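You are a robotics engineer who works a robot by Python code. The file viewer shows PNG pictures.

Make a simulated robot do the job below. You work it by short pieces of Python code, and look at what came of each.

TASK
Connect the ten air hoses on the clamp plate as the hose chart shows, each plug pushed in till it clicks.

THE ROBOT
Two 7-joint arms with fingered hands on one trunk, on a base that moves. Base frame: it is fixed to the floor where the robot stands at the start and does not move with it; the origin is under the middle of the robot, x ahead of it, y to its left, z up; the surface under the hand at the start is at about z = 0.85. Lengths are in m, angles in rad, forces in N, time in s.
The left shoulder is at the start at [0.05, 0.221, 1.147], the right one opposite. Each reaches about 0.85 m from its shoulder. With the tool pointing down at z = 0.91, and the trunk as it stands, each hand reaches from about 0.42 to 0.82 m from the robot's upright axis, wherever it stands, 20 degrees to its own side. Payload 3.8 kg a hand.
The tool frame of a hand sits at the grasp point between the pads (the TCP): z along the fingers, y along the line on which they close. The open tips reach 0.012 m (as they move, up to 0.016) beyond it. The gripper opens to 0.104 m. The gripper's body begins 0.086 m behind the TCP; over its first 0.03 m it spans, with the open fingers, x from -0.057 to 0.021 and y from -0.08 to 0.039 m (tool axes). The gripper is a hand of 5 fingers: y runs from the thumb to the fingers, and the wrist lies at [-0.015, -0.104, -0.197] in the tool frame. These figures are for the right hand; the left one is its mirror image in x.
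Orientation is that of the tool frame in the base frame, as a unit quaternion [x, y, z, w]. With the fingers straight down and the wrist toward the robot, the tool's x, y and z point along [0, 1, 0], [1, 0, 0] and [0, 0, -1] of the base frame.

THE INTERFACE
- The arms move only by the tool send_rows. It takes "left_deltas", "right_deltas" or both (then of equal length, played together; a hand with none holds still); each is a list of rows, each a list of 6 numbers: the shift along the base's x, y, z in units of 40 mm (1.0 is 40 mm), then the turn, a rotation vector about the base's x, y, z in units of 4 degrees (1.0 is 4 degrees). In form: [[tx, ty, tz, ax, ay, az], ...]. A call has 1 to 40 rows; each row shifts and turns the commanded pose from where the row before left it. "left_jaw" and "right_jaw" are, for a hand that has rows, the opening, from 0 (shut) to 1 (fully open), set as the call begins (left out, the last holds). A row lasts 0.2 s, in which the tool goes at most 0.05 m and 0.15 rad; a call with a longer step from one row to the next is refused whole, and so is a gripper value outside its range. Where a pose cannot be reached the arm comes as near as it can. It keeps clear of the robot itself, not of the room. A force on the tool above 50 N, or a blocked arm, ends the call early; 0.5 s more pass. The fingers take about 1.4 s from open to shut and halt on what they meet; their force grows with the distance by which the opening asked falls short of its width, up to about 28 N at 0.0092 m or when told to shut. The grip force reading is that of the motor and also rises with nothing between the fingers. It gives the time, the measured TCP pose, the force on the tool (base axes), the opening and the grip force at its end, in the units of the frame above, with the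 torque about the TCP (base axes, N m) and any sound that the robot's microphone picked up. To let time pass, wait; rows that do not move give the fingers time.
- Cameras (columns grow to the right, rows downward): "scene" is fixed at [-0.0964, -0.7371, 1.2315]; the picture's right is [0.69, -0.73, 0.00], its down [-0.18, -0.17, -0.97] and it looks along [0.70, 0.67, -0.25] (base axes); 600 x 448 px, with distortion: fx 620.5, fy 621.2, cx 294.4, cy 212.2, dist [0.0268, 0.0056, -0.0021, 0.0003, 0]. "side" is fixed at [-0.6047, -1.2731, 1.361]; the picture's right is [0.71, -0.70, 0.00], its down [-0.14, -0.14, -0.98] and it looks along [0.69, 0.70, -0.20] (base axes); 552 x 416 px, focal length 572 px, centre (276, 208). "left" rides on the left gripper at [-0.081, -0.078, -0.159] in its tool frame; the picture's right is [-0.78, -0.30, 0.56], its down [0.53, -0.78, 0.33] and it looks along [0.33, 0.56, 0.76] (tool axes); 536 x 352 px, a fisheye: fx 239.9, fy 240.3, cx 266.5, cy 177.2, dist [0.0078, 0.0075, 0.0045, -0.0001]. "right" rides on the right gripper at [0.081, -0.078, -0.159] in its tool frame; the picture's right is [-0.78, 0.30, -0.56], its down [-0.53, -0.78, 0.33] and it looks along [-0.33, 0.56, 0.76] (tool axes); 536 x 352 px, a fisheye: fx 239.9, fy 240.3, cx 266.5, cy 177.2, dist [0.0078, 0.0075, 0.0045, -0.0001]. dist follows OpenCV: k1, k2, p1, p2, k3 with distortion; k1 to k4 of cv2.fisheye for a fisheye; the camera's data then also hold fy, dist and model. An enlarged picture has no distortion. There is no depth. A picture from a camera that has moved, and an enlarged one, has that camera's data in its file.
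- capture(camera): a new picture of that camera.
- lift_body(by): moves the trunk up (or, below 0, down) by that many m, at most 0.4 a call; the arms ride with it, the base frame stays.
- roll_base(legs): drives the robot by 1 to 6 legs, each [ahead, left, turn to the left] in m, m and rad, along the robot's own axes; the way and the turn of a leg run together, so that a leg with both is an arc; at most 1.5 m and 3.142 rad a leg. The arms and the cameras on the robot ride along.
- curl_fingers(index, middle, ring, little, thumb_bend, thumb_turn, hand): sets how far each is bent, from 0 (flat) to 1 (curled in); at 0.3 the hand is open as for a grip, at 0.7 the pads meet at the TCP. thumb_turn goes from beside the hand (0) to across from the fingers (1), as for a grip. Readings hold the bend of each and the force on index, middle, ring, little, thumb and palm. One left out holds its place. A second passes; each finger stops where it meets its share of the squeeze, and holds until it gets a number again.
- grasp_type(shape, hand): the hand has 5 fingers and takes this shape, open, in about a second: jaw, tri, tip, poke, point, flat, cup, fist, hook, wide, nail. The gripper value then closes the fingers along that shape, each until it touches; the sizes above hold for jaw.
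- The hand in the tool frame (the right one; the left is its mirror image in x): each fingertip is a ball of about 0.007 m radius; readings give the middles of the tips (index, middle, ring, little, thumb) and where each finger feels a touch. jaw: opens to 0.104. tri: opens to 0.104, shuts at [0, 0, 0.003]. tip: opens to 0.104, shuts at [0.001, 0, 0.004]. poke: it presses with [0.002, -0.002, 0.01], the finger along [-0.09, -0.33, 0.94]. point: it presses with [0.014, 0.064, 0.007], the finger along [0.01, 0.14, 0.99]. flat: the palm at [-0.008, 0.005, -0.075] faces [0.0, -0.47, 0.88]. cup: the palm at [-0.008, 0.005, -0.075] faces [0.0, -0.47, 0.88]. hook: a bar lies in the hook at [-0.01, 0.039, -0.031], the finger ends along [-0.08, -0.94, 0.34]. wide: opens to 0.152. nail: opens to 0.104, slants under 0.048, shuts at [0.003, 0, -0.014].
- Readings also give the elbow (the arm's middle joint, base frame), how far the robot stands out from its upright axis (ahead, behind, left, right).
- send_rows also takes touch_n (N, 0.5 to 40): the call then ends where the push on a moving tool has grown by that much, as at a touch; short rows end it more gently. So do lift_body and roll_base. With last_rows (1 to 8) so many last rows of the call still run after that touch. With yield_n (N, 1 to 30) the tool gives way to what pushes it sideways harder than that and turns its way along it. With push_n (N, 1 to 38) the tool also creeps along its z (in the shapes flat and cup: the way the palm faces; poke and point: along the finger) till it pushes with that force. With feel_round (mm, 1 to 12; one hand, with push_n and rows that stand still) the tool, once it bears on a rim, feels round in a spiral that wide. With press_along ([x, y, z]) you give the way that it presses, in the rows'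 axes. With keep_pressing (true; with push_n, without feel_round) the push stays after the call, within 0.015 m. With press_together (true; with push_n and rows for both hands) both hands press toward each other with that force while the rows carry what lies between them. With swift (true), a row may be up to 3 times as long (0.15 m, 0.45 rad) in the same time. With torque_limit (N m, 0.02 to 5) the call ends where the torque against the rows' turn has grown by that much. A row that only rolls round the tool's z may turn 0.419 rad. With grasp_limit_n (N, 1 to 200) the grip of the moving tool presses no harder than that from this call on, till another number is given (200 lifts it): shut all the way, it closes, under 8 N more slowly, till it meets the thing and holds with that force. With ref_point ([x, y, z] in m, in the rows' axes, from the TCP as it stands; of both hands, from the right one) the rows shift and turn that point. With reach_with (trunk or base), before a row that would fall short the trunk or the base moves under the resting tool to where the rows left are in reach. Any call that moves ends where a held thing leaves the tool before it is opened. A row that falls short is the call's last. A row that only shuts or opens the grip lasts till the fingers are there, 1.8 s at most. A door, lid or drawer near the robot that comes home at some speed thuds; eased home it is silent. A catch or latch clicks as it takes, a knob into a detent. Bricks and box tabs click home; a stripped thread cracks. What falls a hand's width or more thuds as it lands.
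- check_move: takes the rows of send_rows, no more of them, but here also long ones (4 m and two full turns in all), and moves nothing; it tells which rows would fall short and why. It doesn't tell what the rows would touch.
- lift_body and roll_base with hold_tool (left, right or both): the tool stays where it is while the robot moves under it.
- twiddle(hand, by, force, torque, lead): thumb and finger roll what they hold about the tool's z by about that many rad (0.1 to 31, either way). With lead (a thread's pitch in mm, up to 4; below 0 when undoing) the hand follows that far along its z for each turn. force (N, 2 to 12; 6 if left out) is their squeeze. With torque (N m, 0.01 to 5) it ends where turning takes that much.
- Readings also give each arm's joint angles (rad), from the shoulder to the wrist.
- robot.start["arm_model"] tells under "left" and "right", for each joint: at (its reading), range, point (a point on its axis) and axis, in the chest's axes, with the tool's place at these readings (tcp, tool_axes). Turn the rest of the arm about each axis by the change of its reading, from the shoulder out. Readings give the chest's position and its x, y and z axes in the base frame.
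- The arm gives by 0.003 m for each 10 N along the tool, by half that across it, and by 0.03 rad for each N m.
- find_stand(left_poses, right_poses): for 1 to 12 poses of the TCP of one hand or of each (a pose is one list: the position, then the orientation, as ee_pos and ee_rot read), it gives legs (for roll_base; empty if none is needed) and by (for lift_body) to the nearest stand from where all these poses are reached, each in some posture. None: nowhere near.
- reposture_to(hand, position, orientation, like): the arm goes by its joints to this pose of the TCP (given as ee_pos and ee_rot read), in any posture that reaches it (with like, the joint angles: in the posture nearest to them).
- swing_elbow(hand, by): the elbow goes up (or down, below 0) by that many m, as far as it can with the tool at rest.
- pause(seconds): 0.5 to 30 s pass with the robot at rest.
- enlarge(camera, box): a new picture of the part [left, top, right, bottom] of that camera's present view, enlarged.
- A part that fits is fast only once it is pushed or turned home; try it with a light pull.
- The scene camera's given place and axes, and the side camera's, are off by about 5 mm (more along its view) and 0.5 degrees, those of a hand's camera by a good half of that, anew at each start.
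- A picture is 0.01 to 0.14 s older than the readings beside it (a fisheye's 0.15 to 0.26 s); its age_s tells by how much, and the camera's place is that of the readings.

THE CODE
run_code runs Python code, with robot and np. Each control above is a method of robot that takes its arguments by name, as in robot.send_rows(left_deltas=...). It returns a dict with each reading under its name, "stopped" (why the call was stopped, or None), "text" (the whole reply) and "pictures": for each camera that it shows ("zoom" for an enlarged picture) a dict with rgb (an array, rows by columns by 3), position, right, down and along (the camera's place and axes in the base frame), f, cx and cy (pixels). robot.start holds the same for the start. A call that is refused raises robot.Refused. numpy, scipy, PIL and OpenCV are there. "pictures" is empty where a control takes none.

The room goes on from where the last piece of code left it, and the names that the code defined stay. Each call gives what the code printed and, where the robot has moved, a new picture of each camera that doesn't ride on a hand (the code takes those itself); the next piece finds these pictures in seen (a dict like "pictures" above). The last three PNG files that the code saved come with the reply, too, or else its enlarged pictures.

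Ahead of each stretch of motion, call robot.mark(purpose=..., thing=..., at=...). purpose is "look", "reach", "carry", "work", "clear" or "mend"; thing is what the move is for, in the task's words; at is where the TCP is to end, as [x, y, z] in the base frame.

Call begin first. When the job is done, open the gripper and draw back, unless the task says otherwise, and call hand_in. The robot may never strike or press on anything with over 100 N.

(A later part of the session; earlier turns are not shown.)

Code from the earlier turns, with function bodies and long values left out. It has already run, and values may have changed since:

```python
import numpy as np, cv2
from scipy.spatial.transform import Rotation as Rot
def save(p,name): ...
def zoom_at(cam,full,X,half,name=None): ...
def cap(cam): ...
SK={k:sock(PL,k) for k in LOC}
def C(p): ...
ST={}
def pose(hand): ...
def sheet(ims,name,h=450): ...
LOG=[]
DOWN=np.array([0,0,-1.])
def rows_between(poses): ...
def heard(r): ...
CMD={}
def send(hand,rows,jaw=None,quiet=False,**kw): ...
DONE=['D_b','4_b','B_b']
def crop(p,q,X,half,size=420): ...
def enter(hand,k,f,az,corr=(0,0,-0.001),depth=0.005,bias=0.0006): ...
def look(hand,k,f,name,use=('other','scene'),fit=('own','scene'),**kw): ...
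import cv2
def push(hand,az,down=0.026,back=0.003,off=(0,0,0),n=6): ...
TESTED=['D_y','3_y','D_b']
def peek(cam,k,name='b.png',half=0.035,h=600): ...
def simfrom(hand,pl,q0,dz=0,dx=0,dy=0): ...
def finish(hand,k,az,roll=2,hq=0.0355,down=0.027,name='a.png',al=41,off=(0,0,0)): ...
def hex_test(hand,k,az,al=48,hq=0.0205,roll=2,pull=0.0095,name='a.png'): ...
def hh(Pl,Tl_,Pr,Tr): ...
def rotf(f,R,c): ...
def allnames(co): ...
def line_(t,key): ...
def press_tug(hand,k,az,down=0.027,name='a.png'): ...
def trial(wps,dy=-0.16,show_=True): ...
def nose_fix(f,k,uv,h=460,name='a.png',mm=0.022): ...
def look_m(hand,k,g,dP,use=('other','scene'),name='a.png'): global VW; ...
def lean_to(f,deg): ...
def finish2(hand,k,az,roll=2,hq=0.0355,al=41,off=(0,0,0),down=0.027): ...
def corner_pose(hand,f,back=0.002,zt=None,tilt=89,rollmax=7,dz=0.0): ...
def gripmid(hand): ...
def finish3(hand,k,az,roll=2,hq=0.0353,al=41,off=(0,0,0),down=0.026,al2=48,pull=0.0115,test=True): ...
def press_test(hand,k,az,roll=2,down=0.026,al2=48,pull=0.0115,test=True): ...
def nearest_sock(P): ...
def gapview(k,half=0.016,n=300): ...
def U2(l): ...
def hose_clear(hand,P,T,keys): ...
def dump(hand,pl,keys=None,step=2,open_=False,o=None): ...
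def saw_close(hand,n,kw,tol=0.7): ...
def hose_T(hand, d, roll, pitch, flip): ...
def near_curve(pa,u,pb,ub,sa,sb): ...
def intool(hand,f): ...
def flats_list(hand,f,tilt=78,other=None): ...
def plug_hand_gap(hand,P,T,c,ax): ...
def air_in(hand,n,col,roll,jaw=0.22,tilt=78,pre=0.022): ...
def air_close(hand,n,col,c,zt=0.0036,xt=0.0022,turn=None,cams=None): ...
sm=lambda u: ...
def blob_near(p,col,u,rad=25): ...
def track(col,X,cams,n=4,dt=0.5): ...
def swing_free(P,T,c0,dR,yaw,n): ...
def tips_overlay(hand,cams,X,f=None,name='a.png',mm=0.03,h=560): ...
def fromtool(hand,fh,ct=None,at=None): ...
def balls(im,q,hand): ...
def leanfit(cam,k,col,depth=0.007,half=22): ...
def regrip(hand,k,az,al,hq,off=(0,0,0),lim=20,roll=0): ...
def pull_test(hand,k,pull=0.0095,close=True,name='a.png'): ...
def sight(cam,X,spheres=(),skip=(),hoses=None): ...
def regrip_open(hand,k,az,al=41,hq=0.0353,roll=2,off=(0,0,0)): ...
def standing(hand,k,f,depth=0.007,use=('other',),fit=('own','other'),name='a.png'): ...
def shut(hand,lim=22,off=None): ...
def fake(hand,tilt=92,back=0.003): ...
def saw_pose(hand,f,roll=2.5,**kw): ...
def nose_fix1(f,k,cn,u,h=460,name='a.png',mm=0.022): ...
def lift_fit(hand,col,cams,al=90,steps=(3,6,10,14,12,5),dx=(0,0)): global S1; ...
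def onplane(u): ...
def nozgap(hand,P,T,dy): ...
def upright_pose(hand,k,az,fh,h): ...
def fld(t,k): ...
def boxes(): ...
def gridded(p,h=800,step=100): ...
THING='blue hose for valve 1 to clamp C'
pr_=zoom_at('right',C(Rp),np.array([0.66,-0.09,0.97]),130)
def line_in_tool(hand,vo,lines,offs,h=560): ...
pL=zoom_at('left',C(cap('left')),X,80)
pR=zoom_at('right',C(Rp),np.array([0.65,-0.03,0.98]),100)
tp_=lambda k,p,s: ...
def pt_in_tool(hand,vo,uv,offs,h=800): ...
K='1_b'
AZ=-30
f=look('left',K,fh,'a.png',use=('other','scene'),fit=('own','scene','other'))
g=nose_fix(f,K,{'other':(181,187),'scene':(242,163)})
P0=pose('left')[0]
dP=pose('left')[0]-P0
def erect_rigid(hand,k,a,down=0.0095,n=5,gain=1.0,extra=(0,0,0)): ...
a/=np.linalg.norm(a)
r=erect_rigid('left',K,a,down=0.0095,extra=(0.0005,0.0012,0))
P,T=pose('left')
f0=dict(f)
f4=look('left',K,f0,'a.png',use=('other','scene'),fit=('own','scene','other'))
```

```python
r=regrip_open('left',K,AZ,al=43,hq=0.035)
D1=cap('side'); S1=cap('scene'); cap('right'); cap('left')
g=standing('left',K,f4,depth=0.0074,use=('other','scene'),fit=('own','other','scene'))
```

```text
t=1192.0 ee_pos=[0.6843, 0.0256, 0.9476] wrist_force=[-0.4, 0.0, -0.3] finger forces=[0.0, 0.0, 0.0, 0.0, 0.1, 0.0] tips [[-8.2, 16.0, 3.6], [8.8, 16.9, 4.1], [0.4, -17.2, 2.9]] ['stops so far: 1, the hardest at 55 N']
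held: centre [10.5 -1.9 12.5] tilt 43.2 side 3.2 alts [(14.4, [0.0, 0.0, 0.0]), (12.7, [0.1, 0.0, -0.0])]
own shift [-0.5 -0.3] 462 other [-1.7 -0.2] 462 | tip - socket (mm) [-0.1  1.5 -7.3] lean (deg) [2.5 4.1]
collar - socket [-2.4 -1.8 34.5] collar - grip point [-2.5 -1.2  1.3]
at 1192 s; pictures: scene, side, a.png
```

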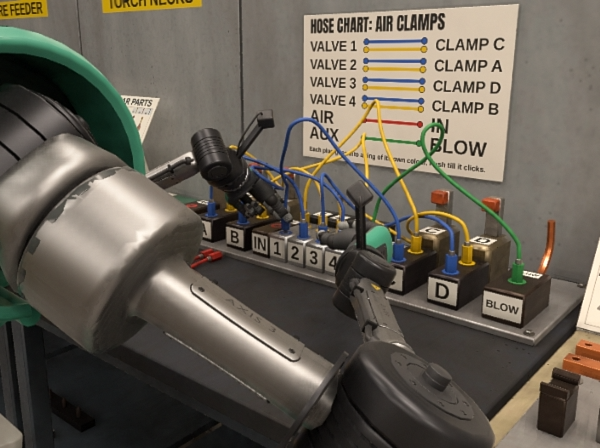

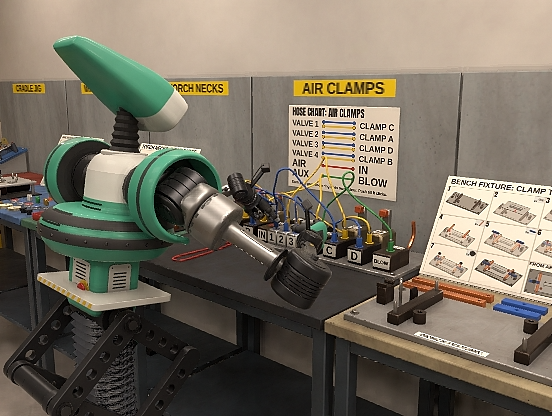

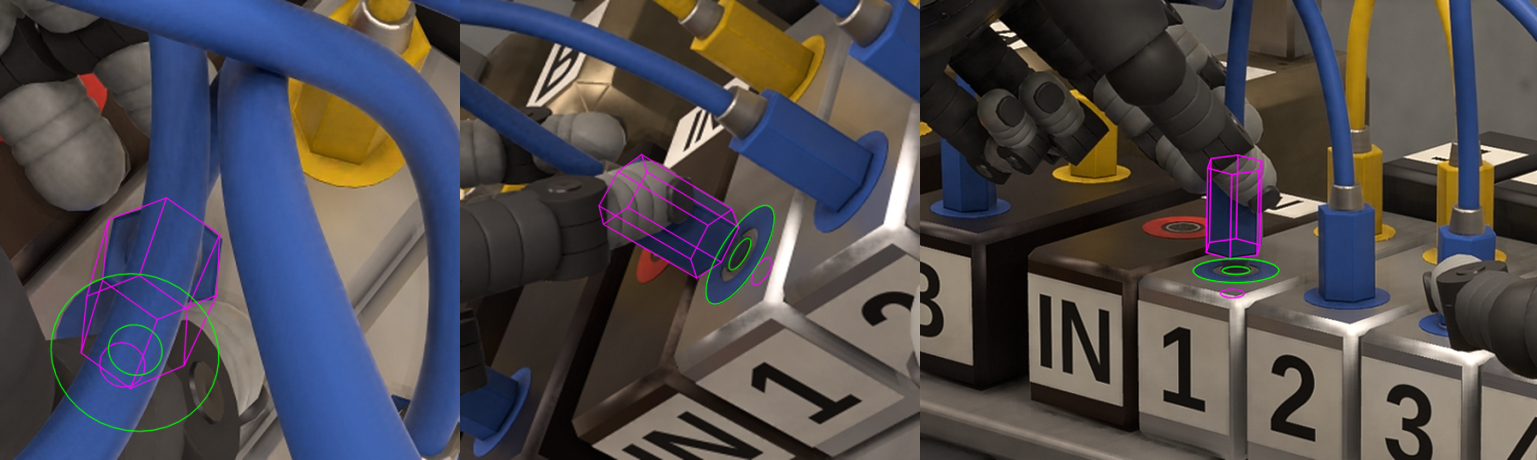

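```python
r=shut('left',off=(-0.0008,-0.0004,0.0003))
if ST['left_finger forces'][4]>8:
    r=push('left',AZ,off=(0.001,0.0008,0))
D1=cap('side'); S1=cap('scene')
sheet([peek('right',K,name=None),zoom_at('scene',C(S1),SK[K]+[0,0,0.015],37)],'a.png',500)
```

```text
t=1193.4 ee_pos=[0.6845, 0.0258, 0.9477] wrist_force=[-0.1, 1.0, 0.9] finger forces=[3.5, 7.3, 0.0, 0.0, 11.0, 0.0] tips [[-7.6, 3.9, 3.3], [8.2, 8.6, 3.7], [-1.0, -13.5, 1.6]] ['stops so far: 1, the hardest at 55 N']
[[-0.0042, 0.0022, 0.0023], [0.0089, 0.0054, 0.0044], None, None, [-0.0002, -0.0081, 0.0014]] [-1.0, 0.7, -0.2]
t=1195.0 ee_pos=[0.6844, 0.0287, 0.9406] wrist_force=[4.3, -1.6, 27.3] finger forces=[15.8, 16.4, 0.0, 0.0, 21.6, 0.1] tips [[-11.6, 3.6, 4.0], [4.6, 9.9, 4.0], [-5.0, -12.5, 1.9]] ['stops so far: 1, the hardest at 55 N']
[] [[-0.0096, 0.0029, 0.0042], [0.0046, 0.0056, 0.0059], None, None, [-0.004, -0.0084, 0.0026]] [0.04, -0.13, 0.01]
at 1195 s; pictures: scene, side, a.png
```

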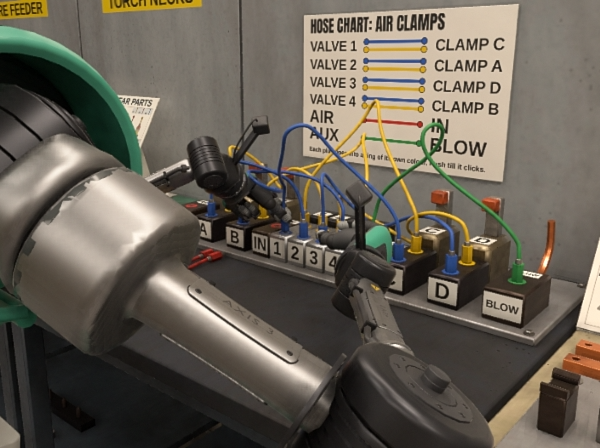

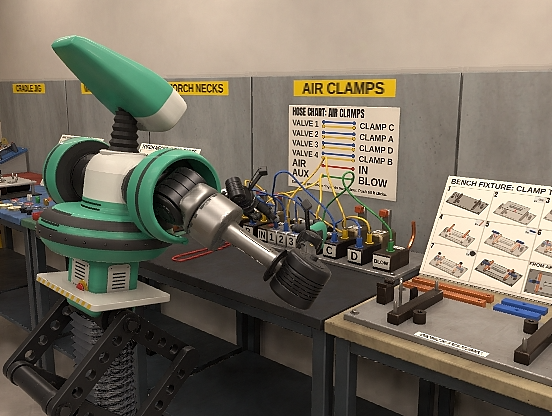

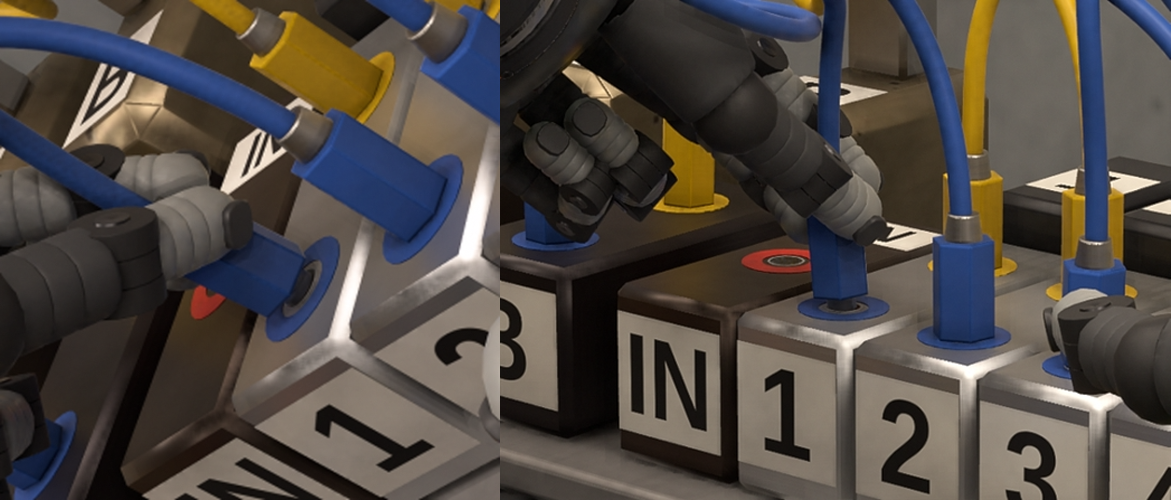

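```python
r=send('left',[[0.0016/0.04,-0.0012/0.04,0,0,0,0],[0.0014/0.04,-0.001/0.04,-0.001/0.04,0,0,0],[0]*6]); print(heard(r),r.get('left_touch'),ST['left_ft_torque'])
D1=cap('side'); S1=cap('scene')
sheet([peek('right',K,name=None),zoom_at('scene',C(S1),SK[K]+[0,0,0.015],37)],'a.png',500)
```

```text
t=1195.6 ee_pos=[0.6844, 0.029, 0.937] wrist_force=[1.2, -0.5, 21.1] finger forces=[13.1, 17.3, 0.1, 0.0, 21.7, 0.0] tips [[-12.0, 4.1, 2.4], [4.6, 9.9, 4.0], [-5.0, -12.5, 1.9]] ['heard: snap', 'stops so far: 1, the hardest at 55 N']
['heard: snap'] [[-0.0087, 0.0025, 0.004], [0.0036, 0.0056, 0.0061], None, None, [-0.0039, -0.0082, 0.0018]] [0.11, -0.05, 0.03]
at 1196 s; pictures: scene, side, a.png
```

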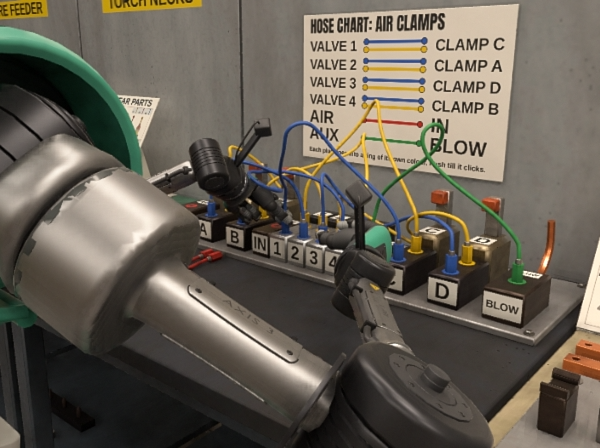

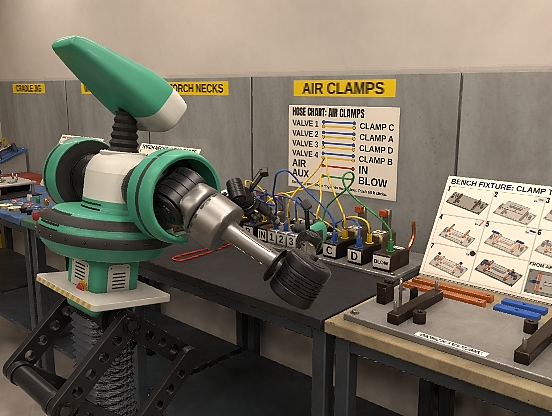

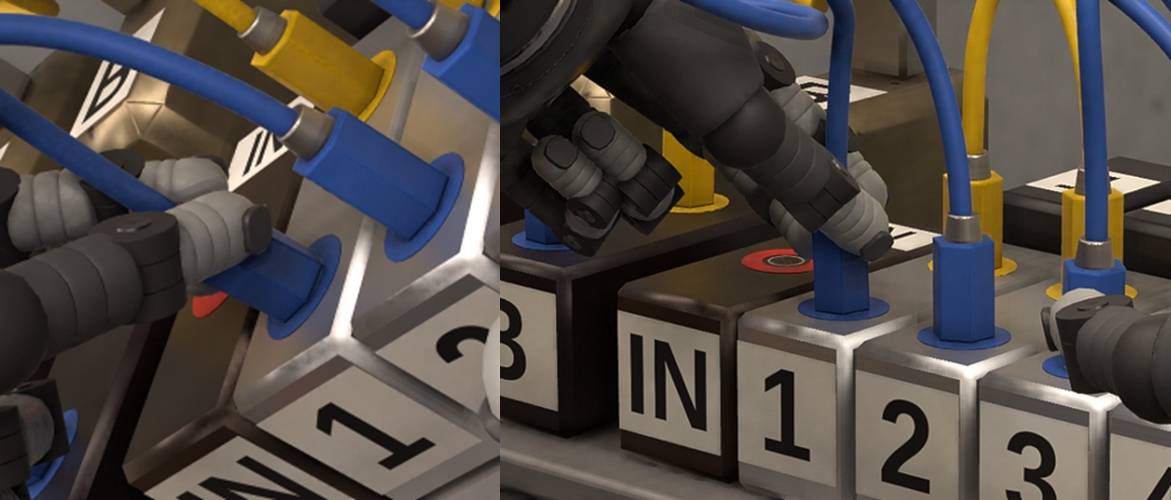

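```python
r=hex_test('left',K,AZ,al=48,roll=2,pull=0.0115); print(ST['left_finger forces'],ST['left_wrist_force'])
S1=cap('scene'); sheet([zoom_at('scene',C(S1),SK[K]+[0,0,0.015],37)],'b.png',500)
```

```text
t=1196.9 ee_pos=[0.6846, 0.0283, 0.9351] wrist_force=[1.3, -0.7, -0.2] finger forces=[0.1, 0.0, 0.1, 0.0, 0.0, 0.0] tips [[-8.8, 18.1, 3.5], [8.4, 17.0, 3.5], [0.8, -19.3, 2.9]] ['stops so far: 1, the hardest at 55 N']
t=1198.2 ee_pos=[0.6848, 0.0278, 0.9346] wrist_force=[0.7, -1.1, 0.0] finger forces=[3.5, 4.3, 0.0, 0.1, 7.7, 0.1] tips [[-8.6, 10.3, 4.0], [9.0, 8.9, 3.7], [-0.2, -14.3, 3.0]] ['stops so far: 1, the hardest at 55 N']
t=1199.0 ee_pos=[0.6856, 0.0277, 0.9338] wrist_force=[0.8, -1.0, -1.2] finger forces=[8.0, 9.5, 0.1, 0.0, 16.2, 0.0] tips [[-8.9, 9.2, 3.2], [7.9, 9.6, 3.8], [-0.8, -13.6, 2.5]] ['stops so far: 1, the hardest at 55 N']
[-0.9, 2.4, -0.6]
t=1200.6 ee_pos=[0.6863, 0.0281, 0.9443] wrist_force=[-0.1, -1.8, -7.8] finger forces=[11.2, 15.3, 0.1, 0.0, 22.5, 0.0] tips [[-6.7, 4.1, 3.2], [9.4, 9.6, 5.3], [5.0, -14.7, 3.3]] ['stops so far: 1, the hardest at 55 N']
rise 10.5 [] [ 0.65 -0.57  0.11] [-0.09, -1.96, -10.01]
[11.2, 15.3, 0.1, 0.0, 22.5, 0.0] [-0.1, -1.8, -7.8]
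at 1201 s; pictures: scene, side, a.png, b.png
```

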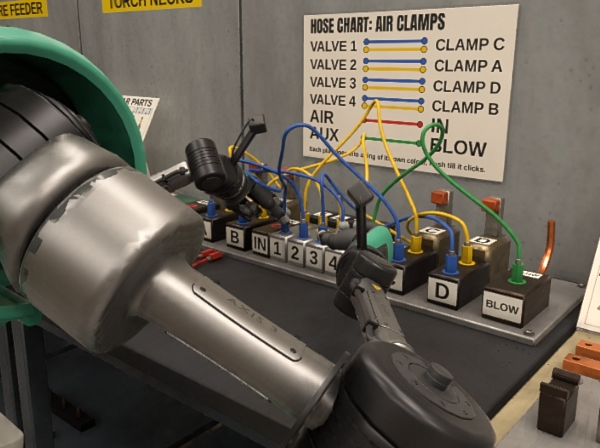

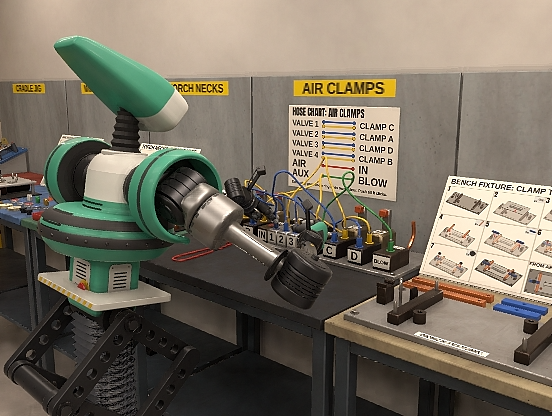

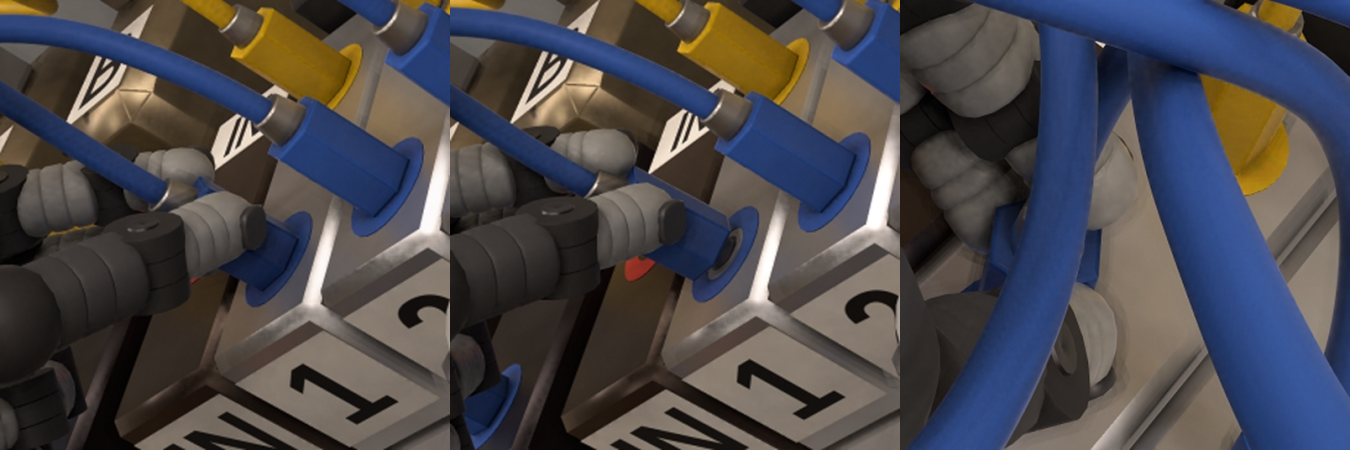

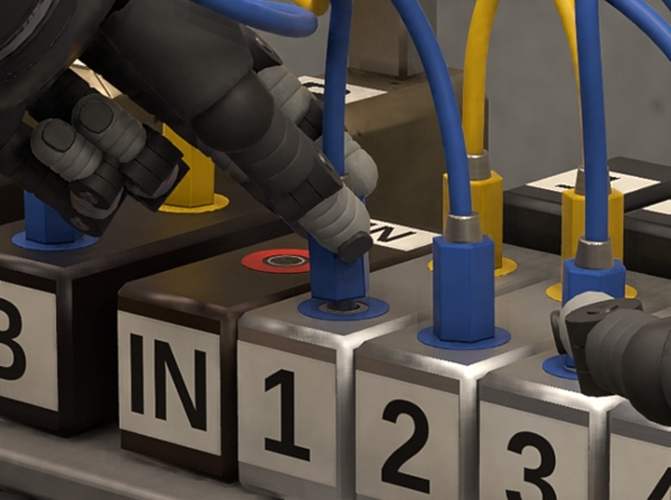

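```python
robot.mark(purpose='work',thing=THING,at=list(map(float,SK[K]+[0,0,0.022])))
r=send('left',[[0,-0.0002/0.04,-0.0044/0.04,0,0,0]]*5); print(heard(r),r.get('left_touch'))
D1=cap('side'); S1=cap('scene'); sheet([peek('right',K,name=None,half=0.02),zoom_at('scene',C(S1),SK[K]+[0,0,0.015],37)],'a.png',500)
```

```text
t=1202.2 ee_pos=[0.6868, 0.0277, 0.9408] wrist_force=[6.3, 0.0, 21.1] finger forces=[33.1, 14.4, 0.0, 0.0, 24.9, 0.0] tips [[-2.5, 2.0, 1.9], [9.4, 9.6, 5.3], [6.2, -14.0, 3.5]] ['stops so far: 1, the hardest at 55 N']
[] [[-0.0012, 0.0014, 0.0036], [0.0081, 0.0058, 0.0053], None, None, [0.0054, -0.0098, 0.0028]]
at 1202 s; pictures: scene, side, a.png
```

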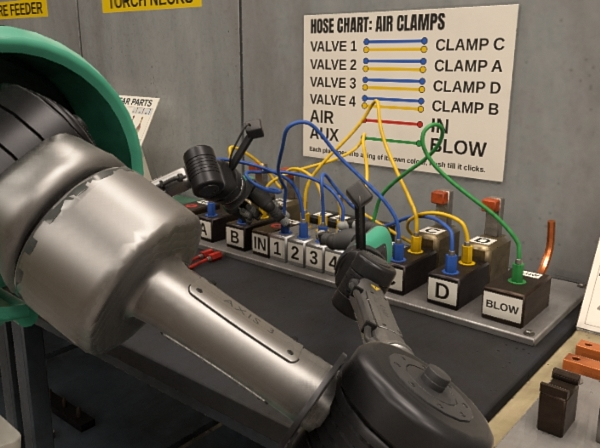

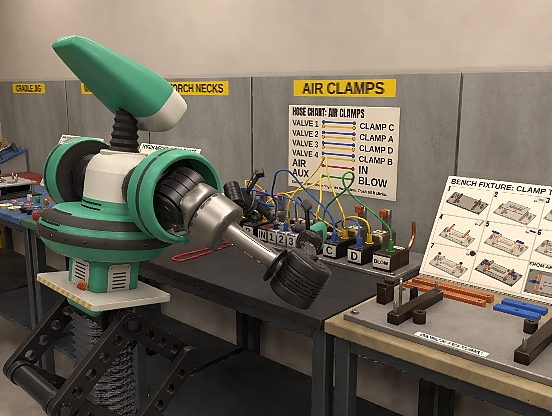

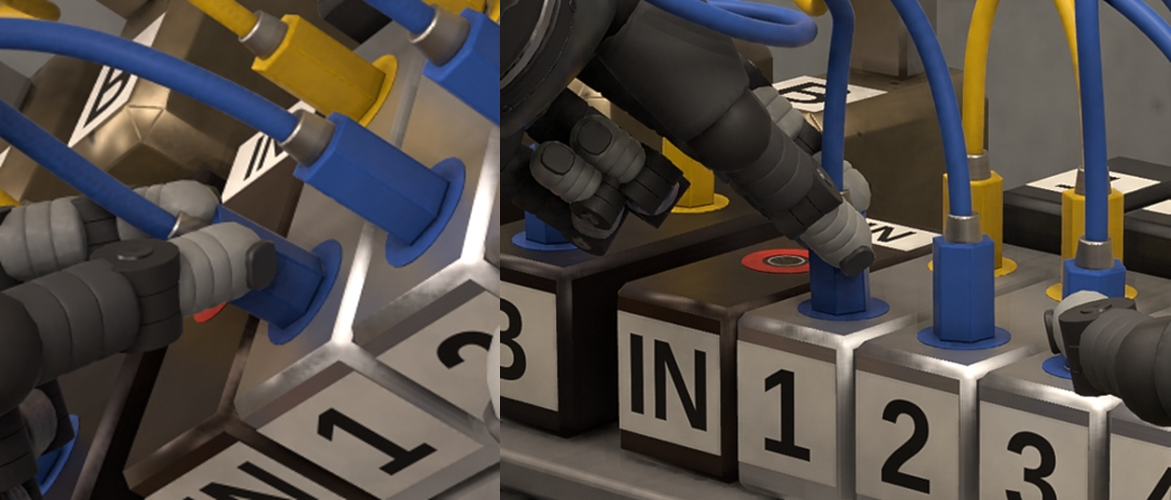

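```python
DONE.append('1_b'); TESTED.append('1_b')
for i,t in enumerate(LOG):
    hd=[l for l in t.split('\n') if l.startswith('heard')]
    for h_ in('left','right'):
        F=fld(t,h_+'_wrist_force'); Fm=fld(t,h_+'_mean force'); P=fld(t,h_+'_ee_pos')
        if F is None or P is None: continue
        P=np.array(P); k=min(SK,key=lambda k:np.linalg.norm(SK[k][:2]-P[:2])); dxy=np.linalg.norm(SK[k][:2]-P[:2])
        if dxy<0.02 and P[2]<0.99 and (hd or F[2]<-3 or (Fm is not None and Fm[2]<-3)):
            print(i,fld(t,'t'),h_[0],k,'z%.1f'%(1000*(P[2]-0.912)),F,None if Fm is None else np.round(Fm,1).tolist(),'tq',fld(t,h_+'_ft_torque'),hd[0][7:] if hd else '')
```

```text
0 51.1 r D_b z34.0 [2.5, -4.7, 20.5] [1.4, -4.7, 18.2] tq [0.0, -0.15, -0.02] snap
2 53.0 r D_b z39.5 [0.7, -3.3, -4.9] None tq [-0.03, -0.02, -0.02] 
22 101.1 l 4_b z11.3 [-3.8, 8.0, 13.2] [-2.7, 3.2, 11.9] tq [-0.06, 0.1, 0.02] snap
60 207.6 l B_b z26.3 [-1.2, 0.7, 22.6] None tq [0.01, -0.01, -0.06] snap
72 236.7 l 3_b z34.4 [-0.3, 0.4, -3.8] None tq [0.09, -0.07, 0.06] 
76 242.3 l 3_b z27.0 [0.7, 0.4, -4.6] None tq [0.07, -0.06, 0.01] 
77 243.6 l 3_b z26.9 [0.1, -0.2, -4.3] [0.1, 0.3, -4.3] tq [0.1, -0.1, 0.03] 
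83 255.8 l 3_b z26.8 [0.6, -0.4, -5.1] None tq [0.18, -0.03, 0.05] 
115 310.9 l 3_b z25.7 [-4.0, 1.6, 16.2] None tq [0.02, -0.09, 0.05] snap
142 365.9 r D_y z25.8 [0.5, -2.3, 18.8] None tq [0.03, -0.12, 0.04] snap
143 367.0 r D_y z29.8 [-0.4, -0.6, -10.6] None tq [-0.08, 0.03, 0.0] 
159 394.4 r 3_y z29.0 [0.3, -1.2, 27.0] None tq [0.02, -0.07, -0.02] snap
161 396.2 r 3_y z37.3 [-1.4, 0.2, -4.7] None tq [-0.04, 0.03, 0.0] 
162 397.5 r 3_y z46.1 [1.0, 0.0, 1.3] [0.7, 0.1, 0.9] tq [-0.01, -0.03, -0.07] pop
165 401.4 r 3_y z33.3 [2.3, 0.0, 29.1] None tq [0.01, -0.21, 0.0] snap
166 402.5 r 3_y z44.4 [1.3, -1.7, -4.7] None tq [-0.06, -0.09, 0.01] 
172 412.2 r 3_y z30.4 [7.2, 1.9, 31.8] None tq [-0.03, -0.06, 0.01] snap
173 413.1 r 3_y z33.6 [4.0, 2.3, -7.1] None tq [-0.04, -0.11, 0.03] 
177 420.2 r 4_b z36.5 [1.3, -0.5, -8.4] None tq [-0.1, -0.02, 0.05] 
184 432.3 l 3_b z28.1 [0.5, -1.8, -6.7] None tq [0.05, 0.0, 0.01] 
185 433.1 l 3_b z30.8 [0.9, -2.3, -9.6] [1.6, -1.6, -8.2] tq [0.06, -0.01, -0.01] 
189 441.0 l B_b z27.8 [3.3, -2.4, -8.1] None tq [0.09, -0.12, -0.09] 
250 573.5 l B_y z31.4 [2.5, 1.9, 28.9] None tq [-0.14, -0.06, -0.04] snap
253 577.5 l B_y z32.0 [-3.1, 1.3, -6.7] None tq [0.05, 0.1, 0.05] 
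263 598.1 r 4_y z29.9 [0.3, -2.8, 25.3] None tq [0.12, 0.0, -0.03] snap
264 599.4 r 4_y z34.3 [1.6, -0.3, -7.2] None tq [-0.03, -0.07, -0.02] 
289 673.9 l 2_y z26.7 [-3.9, 0.6, 21.7] None tq [0.09, -0.01, -0.04] snap
291 676.4 l 2_y z36.1 [-1.8, 2.1, -5.9] None tq [0.18, 0.0, -0.02] 
294 681.0 l 2_y z42.2 [0.4, 1.4, 0.5] None tq [0.12, 0.01, -0.06] pop
309 722.4 l 2_y z29.0 [3.1, -0.8, 25.5] None tq [0.09, -0.08, 0.01] snap
310 723.5 l 2_y z31.8 [1.5, -3.4, -4.8] None tq [0.11, -0.02, 0.03] 
311 725.2 l 2_y z36.2 [2.9, -3.7, -2.9] [1.9, -3.1, -5.0] tq [0.03, -0.03, -0.06] 
314 730.0 l 2_y z26.9 [-3.1, -3.3, -7.3] [-0.6, -4.2, -8.3] tq [0.12, 0.08, 0.09] 
326 764.6 l A_y z29.5 [-3.7, 2.7, 25.2] None tq [0.05, 0.01, 0.06] snap
330 771.3 l A_y z26.9 [-1.2, -2.7, -9.8] [0.7, -3.3, -9.3] tq [-0.02, 0.07, 0.04] 
357 825.9 l 2_b z28.0 [1.3, -1.1, 26.3] None tq [-0.11, -0.12, -0.12] snap
361 831.6 l 2_b z28.3 [-2.4, 0.8, -5.7] [-2.1, 0.3, -6.6] tq [0.08, 0.07, 0.01] 
362 832.3 l 2_b z29.3 [-3.1, 1.0, -9.6] [-2.9, 0.1, -9.8] tq [0.06, 0.07, 0.0] 
373 857.2 l A_b z25.7 [-1.5, -0.3, 21.4] None tq [0.13, -0.08, 0.01] snap
376 861.4 l A_b z33.5 [-1.5, 2.3, -7.9] [-1.9, 1.3, -9.4] tq [0.03, 0.01, 0.04] 
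412 962.8 r C_y z30.5 [2.8, -2.1, 32.2] None tq [-0.04, 0.04, -0.05] snap
415 967.6 r C_y z28.8 [-1.1, -0.4, -7.6] [-1.5, -0.8, -7.8] tq [-0.12, -0.07, 0.02] 
419 975.1 r D_b z29.1 [-2.2, -0.2, -9.0] [-1.7, 0.4, -9.6] tq [-0.02, 0.09, -0.02] 
427 989.5 l 1_y z27.1 [3.9, -0.8, 23.7] None tq [0.07, -0.03, 0.0] snap
430 993.6 l 1_y z29.1 [-0.6, -1.2, -7.4] [-0.8, -0.8, -7.6] tq [0.16, 0.0, 0.01] 
460 1047.5 r AUX_g z29.9 [1.2, -0.8, 26.3] None tq [-0.02, -0.08, 0.03] snap
463 1051.6 r AUX_g z24.6 [-2.1, 1.5, -9.5] [-3.3, 1.5, -10.6] tq [-0.01, 0.08, 0.03] 
481 1085.6 r BLOW_g z19.8 [-0.8, 1.3, 15.5] None tq [-0.06, 0.04, 0.01] snap
483 1088.0 r BLOW_g z19.7 [1.9, 3.8, -7.5] [1.3, 3.9, -6.8] tq [-0.03, -0.01, 0.0] 
484 1090.0 r BLOW_g z29.2 [0.8, -0.7, 3.0] [-0.4, 0.4, -3.6] tq [-0.07, -0.07, 0.02] pop
496 1116.5 r BLOW_g z26.2 [1.2, -1.7, 20.8] None tq [0.04, 0.0, 0.02] snap
499 1120.7 r BLOW_g z31.1 [-2.4, 0.1, -10.3] [-1.2, 0.7, -10.5] tq [-0.05, 0.12, 0.01] 
518 1157.5 r C_b z30.8 [0.5, -1.8, 26.2] None tq [-0.07, -0.12, 0.03] snap
521 1162.2 r C_b z30.0 [-1.3, 2.4, -10.1] [-2.4, 1.0, -9.7] tq [-0.03, 0.04, 0.01] 
538 1195.6 l 1_b z25.0 [1.2, -0.5, 21.1] None tq [0.11, -0.05, 0.03] snap
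541 1200.6 l 1_b z32.3 [-0.1, -1.8, -7.8] [-0.1, -2.0, -10.0] tq [0.03, 0.01, 0.0]
at 1202 s; pictures: none, as the robot has not moved
```

```python
for rng_,h_ in((range(159,176),'right'),(range(289,295),'left'),(range(309,316),'left'),(range(481,486),'right'),(range(250,255),'left'),(range(263,266),'right'),(range(412,417),'right'),(range(427,432),'left'),(range(176,179),'right'),(range(186,191),'left')):
    print('--')
    for i in rng_:
        t=LOG[i]; hd=[l for l in t.split('\n') if l.startswith(('heard','stopped'))]; P=fld(t,h_+'_ee_pos'); Fm=fld(t,h_+'_mean force'); ff=fld(t,h_+'_finger forces')
        print(i,fld(t,'t'),np.round(1000*(np.array(P)-[0.7,0,0.912]),1).tolist(),fld(t,h_+'_wrist_force'),Fm and np.round(Fm,1).tolist(),[ff[0],ff[1],ff[4]],hd if hd else '')
```

```text
--
159 394.4 [41.8, -61.2, 29.0] [0.3, -1.2, 27.0] None [12.5, 15.7, 29.8] ['heard: snap']
160 395.3 [44.3, -60.1, 31.8] [-3.7, 1.0, 0.0] None [7.3, 11.7, 19.1] 
161 396.2 [44.6, -58.3, 37.3] [-1.4, 0.2, -4.7] None [3.2, 11.4, 14.7] 
162 397.5 [42.6, -61.9, 46.1] [1.0, 0.0, 1.3] [0.7, 0.1, 0.9] [8.0, 10.6, 12.8] ['heard: pop']
163 398.4 [43.5, -61.5, 50.6] [-0.6, 0.1, 0.1] None [5.9, 10.2, 13.2] 
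164 399.8 [46.1, -60.2, 41.6] [1.1, -0.5, 3.5] None [9.9, 14.7, 17.3] 
165 401.4 [43.5, -60.7, 33.3] [2.3, 0.0, 29.1] None [20.4, 21.9, 26.1] ['heard: snap']
166 402.5 [45.7, -59.9, 44.4] [1.3, -1.7, -4.7] None [3.2, 15.9, 13.1] 
167 404.1 [45.1, -61.0, 64.3] [-1.2, -0.3, -0.1] None [1.2, 9.3, 14.3] 
168 405.1 [43.1, -63.4, 55.6] [0.9, -0.6, -0.3] None [1.4, 9.3, 14.7] 
169 406.6 [45.0, -63.0, 40.0] [-2.7, 0.9, 3.2] None [0.4, 8.6, 21.4] 
170 408.6 [45.8, -58.3, 37.7] [1.1, -0.2, 0.2] None [0.1, 0.1, 0.0] 
171 410.6 [45.1, -58.9, 39.1] [2.5, 1.4, 2.2] [1.4, -0.0, 1.4] [3.4, 10.6, 15.3] 
172 412.2 [46.6, -58.5, 30.4] [7.2, 1.9, 31.8] None [11.8, 19.4, 23.6] ['heard: snap']
173 413.1 [46.7, -60.0, 33.6] [4.0, 2.3, -7.1] None [5.2, 14.4, 16.1] 
174 415.7 [-50.5, -165.4, 148.3] [0.2, 0.4, 0.8] None [0.1, 0.0, 0.0] 
175 417.9 [-9.0, -104.6, 31.7] [0.4, 1.2, -0.7] None [0.0, 0.0, 0.0] 
--
289 673.9 [39.9, -8.7, 26.7] [-3.9, 0.6, 21.7] None [9.0, 9.9, 32.0] ['heard: snap']
290 675.1 [40.8, -8.4, 30.9] [-1.7, 2.4, -1.9] None [7.0, 17.1, 14.9] 
291 676.4 [42.4, -10.2, 36.1] [-1.8, 2.1, -5.9] None [0.5, 11.8, 13.9] 
292 678.3 [41.7, -10.7, 30.8] [0.2, -0.3, 0.9] None [0.0, 0.1, 0.0] 
293 679.7 [41.9, -11.2, 31.0] [1.2, 0.0, 1.0] [0.2, -0.5, 0.9] [4.3, 5.0, 8.1] 
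294 681.0 [44.4, -10.8, 42.2] [0.4, 1.4, 0.5] None [10.3, 9.2, 19.1] ['heard: pop']
--
309 722.4 [42.8, -11.0, 29.0] [3.1, -0.8, 25.5] None [11.7, 20.6, 25.3] ['heard: snap']
310 723.5 [42.6, -10.2, 31.8] [1.5, -3.4, -4.8] None [6.7, 16.9, 17.5] 
311 725.2 [42.7, -9.3, 36.2] [2.9, -3.7, -2.9] [1.9, -3.1, -5.0] [0.1, 12.2, 14.5] 
312 726.9 [42.0, -11.5, 23.2] [-0.6, -0.9, 1.8] None [0.0, 0.0, 0.1] 
313 728.5 [43.4, -11.2, 23.0] [0.8, -2.2, 0.4] [-0.1, -1.1, 0.9] [9.8, 11.4, 18.0] 
314 730.0 [43.0, -12.2, 26.9] [-3.1, -3.3, -7.3] [-0.6, -4.2, -8.3] [10.4, 17.0, 21.3] 
315 735.9 [-108.7, 223.5, 167.5] [-0.2, 0.3, -0.3] None [0.0, 0.1, 0.0] 
--
481 1085.6 [32.5, -390.2, 19.8] [-0.8, 1.3, 15.5] None [12.9, 17.9, 26.5] ['heard: snap']
482 1086.3 [32.1, -388.6, 18.5] [-0.7, 2.4, 22.8] None [20.2, 20.4, 28.4] 
483 1088.0 [32.3, -388.2, 19.7] [1.9, 3.8, -7.5] [1.3, 3.9, -6.8] [15.9, 17.5, 23.6] 
484 1090.0 [32.7, -389.4, 29.2] [0.8, -0.7, 3.0] [-0.4, 0.4, -3.6] [8.5, 14.3, 18.8] ['heard: pop']
485 1092.9 [34.3, -388.5, 25.2] [-0.5, 0.0, 0.0] [0.3, 1.4, 1.2] [0.0, 0.0, 0.1] 
--
250 573.5 [33.3, 140.7, 31.4] [2.5, 1.9, 28.9] None [0.0, 0.0, 33.2] ['heard: snap']
251 574.6 [37.0, 138.5, 30.8] [0.7, -0.3, -0.5] None [0.0, 0.0, 0.0] 
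252 576.4 [34.5, 137.5, 29.9] [-2.5, 0.0, -0.5] [-1.0, 0.2, -0.0] [5.5, 8.5, 15.5] 
253 577.5 [35.4, 138.4, 32.0] [-3.1, 1.3, -6.7] None [3.2, 14.8, 20.0] 
254 580.7 [-99.7, 168.0, 91.2] [0.4, 0.3, 0.6] None [0.1, 0.0, 0.1] 
--
263 598.1 [46.4, -105.0, 29.9] [0.3, -2.8, 25.3] None [10.8, 15.7, 31.8] ['heard: snap']
264 599.4 [46.3, -103.1, 34.3] [1.6, -0.3, -7.2] None [3.9, 11.3, 14.8] 
265 603.0 [-144.6, -119.9, 112.6] [0.5, 1.1, 1.2] None [0.1, 0.0, 0.1] 
--
412 962.8 [54.7, -208.0, 30.5] [2.8, -2.1, 32.2] None [9.9, 15.5, 25.2] ['heard: snap']
413 964.8 [51.6, -208.9, 21.8] [0.2, 0.4, 0.6] None [0.0, 0.0, 0.0] 
414 966.1 [52.7, -209.2, 22.5] [-1.5, -0.7, -0.3] [-0.8, -0.0, 0.3] [7.7, 8.8, 16.0] 
415 967.6 [52.9, -208.6, 28.8] [-1.1, -0.4, -7.6] [-1.5, -0.8, -7.8] [6.8, 13.2, 19.2] 
416 968.7 [51.5, -208.3, 23.8] [0.3, -0.6, 14.1] None [12.2, 15.1, 23.1] 
--
427 989.5 [39.1, 32.0, 27.1] [3.9, -0.8, 23.7] None [16.5, 11.2, 23.7] ['heard: snap']
428 990.8 [39.1, 30.1, 22.4] [-0.1, -0.5, 2.7] None [0.0, 0.1, 0.0] 
429 992.2 [39.2, 30.9, 23.0] [0.3, -2.6, 1.3] [0.0, -0.6, 1.8] [11.3, 13.1, 22.8] 
430 993.6 [39.1, 30.4, 29.1] [-0.6, -1.2, -7.4] [-0.8, -0.8, -7.6] [8.2, 11.6, 19.5] 
431 995.0 [38.9, 29.9, 26.5] [2.5, 1.5, 15.8] None [18.7, 13.5, 21.1] 
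--
176 419.3 [-9.0, -104.2, 32.1] [0.4, 0.1, 1.3] [0.2, -0.0, 0.2] [3.0, 6.0, 8.5] 
177 420.2 [-6.6, -102.3, 36.5] [1.3, -0.5, -8.4] None [0.1, 10.7, 11.5] 
178 423.5 [-99.9, -247.9, 106.9] [-0.1, 0.8, -0.4] None [0.1, 0.0, 0.1] 
--
186 434.2 [-8.9, -59.5, 25.6] [3.6, -0.1, 16.2] None [9.3, 16.2, 20.1] 
187 438.3 [-19.7, 135.2, 23.2] [-0.1, -0.9, 1.1] None [0.1, 0.0, 0.0] 
188 440.1 [-19.1, 134.0, 22.8] [-1.1, -1.9, 0.0] [-0.1, -0.7, 0.4] [8.1, 13.3, 21.9] 
189 441.0 [-15.8, 133.4, 27.8] [3.3, -2.4, -8.1] None [5.3, 13.0, 19.7] 
190 442.0 [-18.9, 134.1, 25.6] [8.0, -2.0, 12.7] None [11.3, 15.7, 20.2]
at 1202 s; pictures: none, as the robot has not moved
```

```python
Rp=cap('right'); Xr_=np.array([0.615,0.15,0.857])
p1=zoom_at('right',C(Rp),Xr_,20); p2=zoom_at('right',C(Rp),np.array([0.5,0.15,0.857]),70); p3=zoom_at('scene',C(S1),Xr_,37)
sheet([p1,p2,p3],'a.png',600)
ims=[]
for k in('B_y','1_y','2_y','3_y','4_y','B_b'): ims.append(gapview(k))
ims2=[]
for k in('B_y','1_y','2_y','3_y','4_y','B_b'):
    p=zoom_at('right',C(Rp),SK[k]+[0,0,0.006],22); q=C(p); im,M=crop(p,q,SK[k]+[0,0,0.006],q['f']*0.016/np.linalg.norm(SK[k]-q['position'])); im=cv2.resize(im,(300,300),interpolation=cv2.INTER_CUBIC); cv2.putText(im,k,(5,25),0,0.9,(255,255,255),2); ims2.append(im)
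save(np.vstack([np.hstack(ims),np.hstack(ims2)]),'b.png')
```

```text
at 1202 s; pictures: b.png
```

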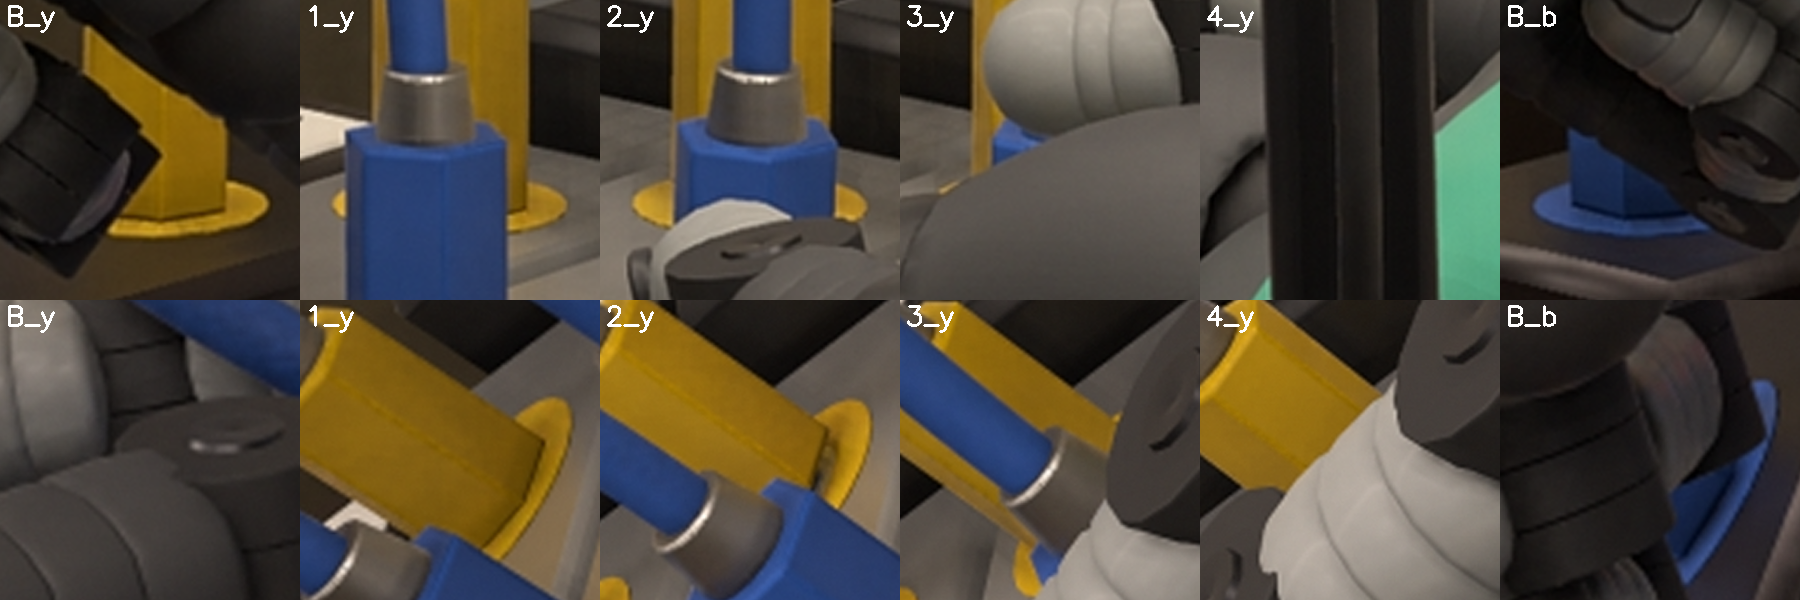

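```python
def gv(p,k,n=300,mm=0.018):
    q=C(p); im,M=crop(p,q,SK[k]+[0,0,0.006],q['f']*mm/np.linalg.norm(SK[k]-q['position'])); im=cv2.resize(im,(n,n),interpolation=cv2.INTER_CUBIC); cv2.putText(im,k,(5,25),0,0.9,(255,255,255),2); return im
ks=('1_y','2_y','3_y','4_y','3_b','4_b')
save(np.vstack([np.hstack([gv(p,k) for k in ks]) for p in(pL,pr_,pR)]),'b.png')
sheet([p1,p2,p3],'c.png',600)
```

```text
at 1202 s; pictures: b.png
```

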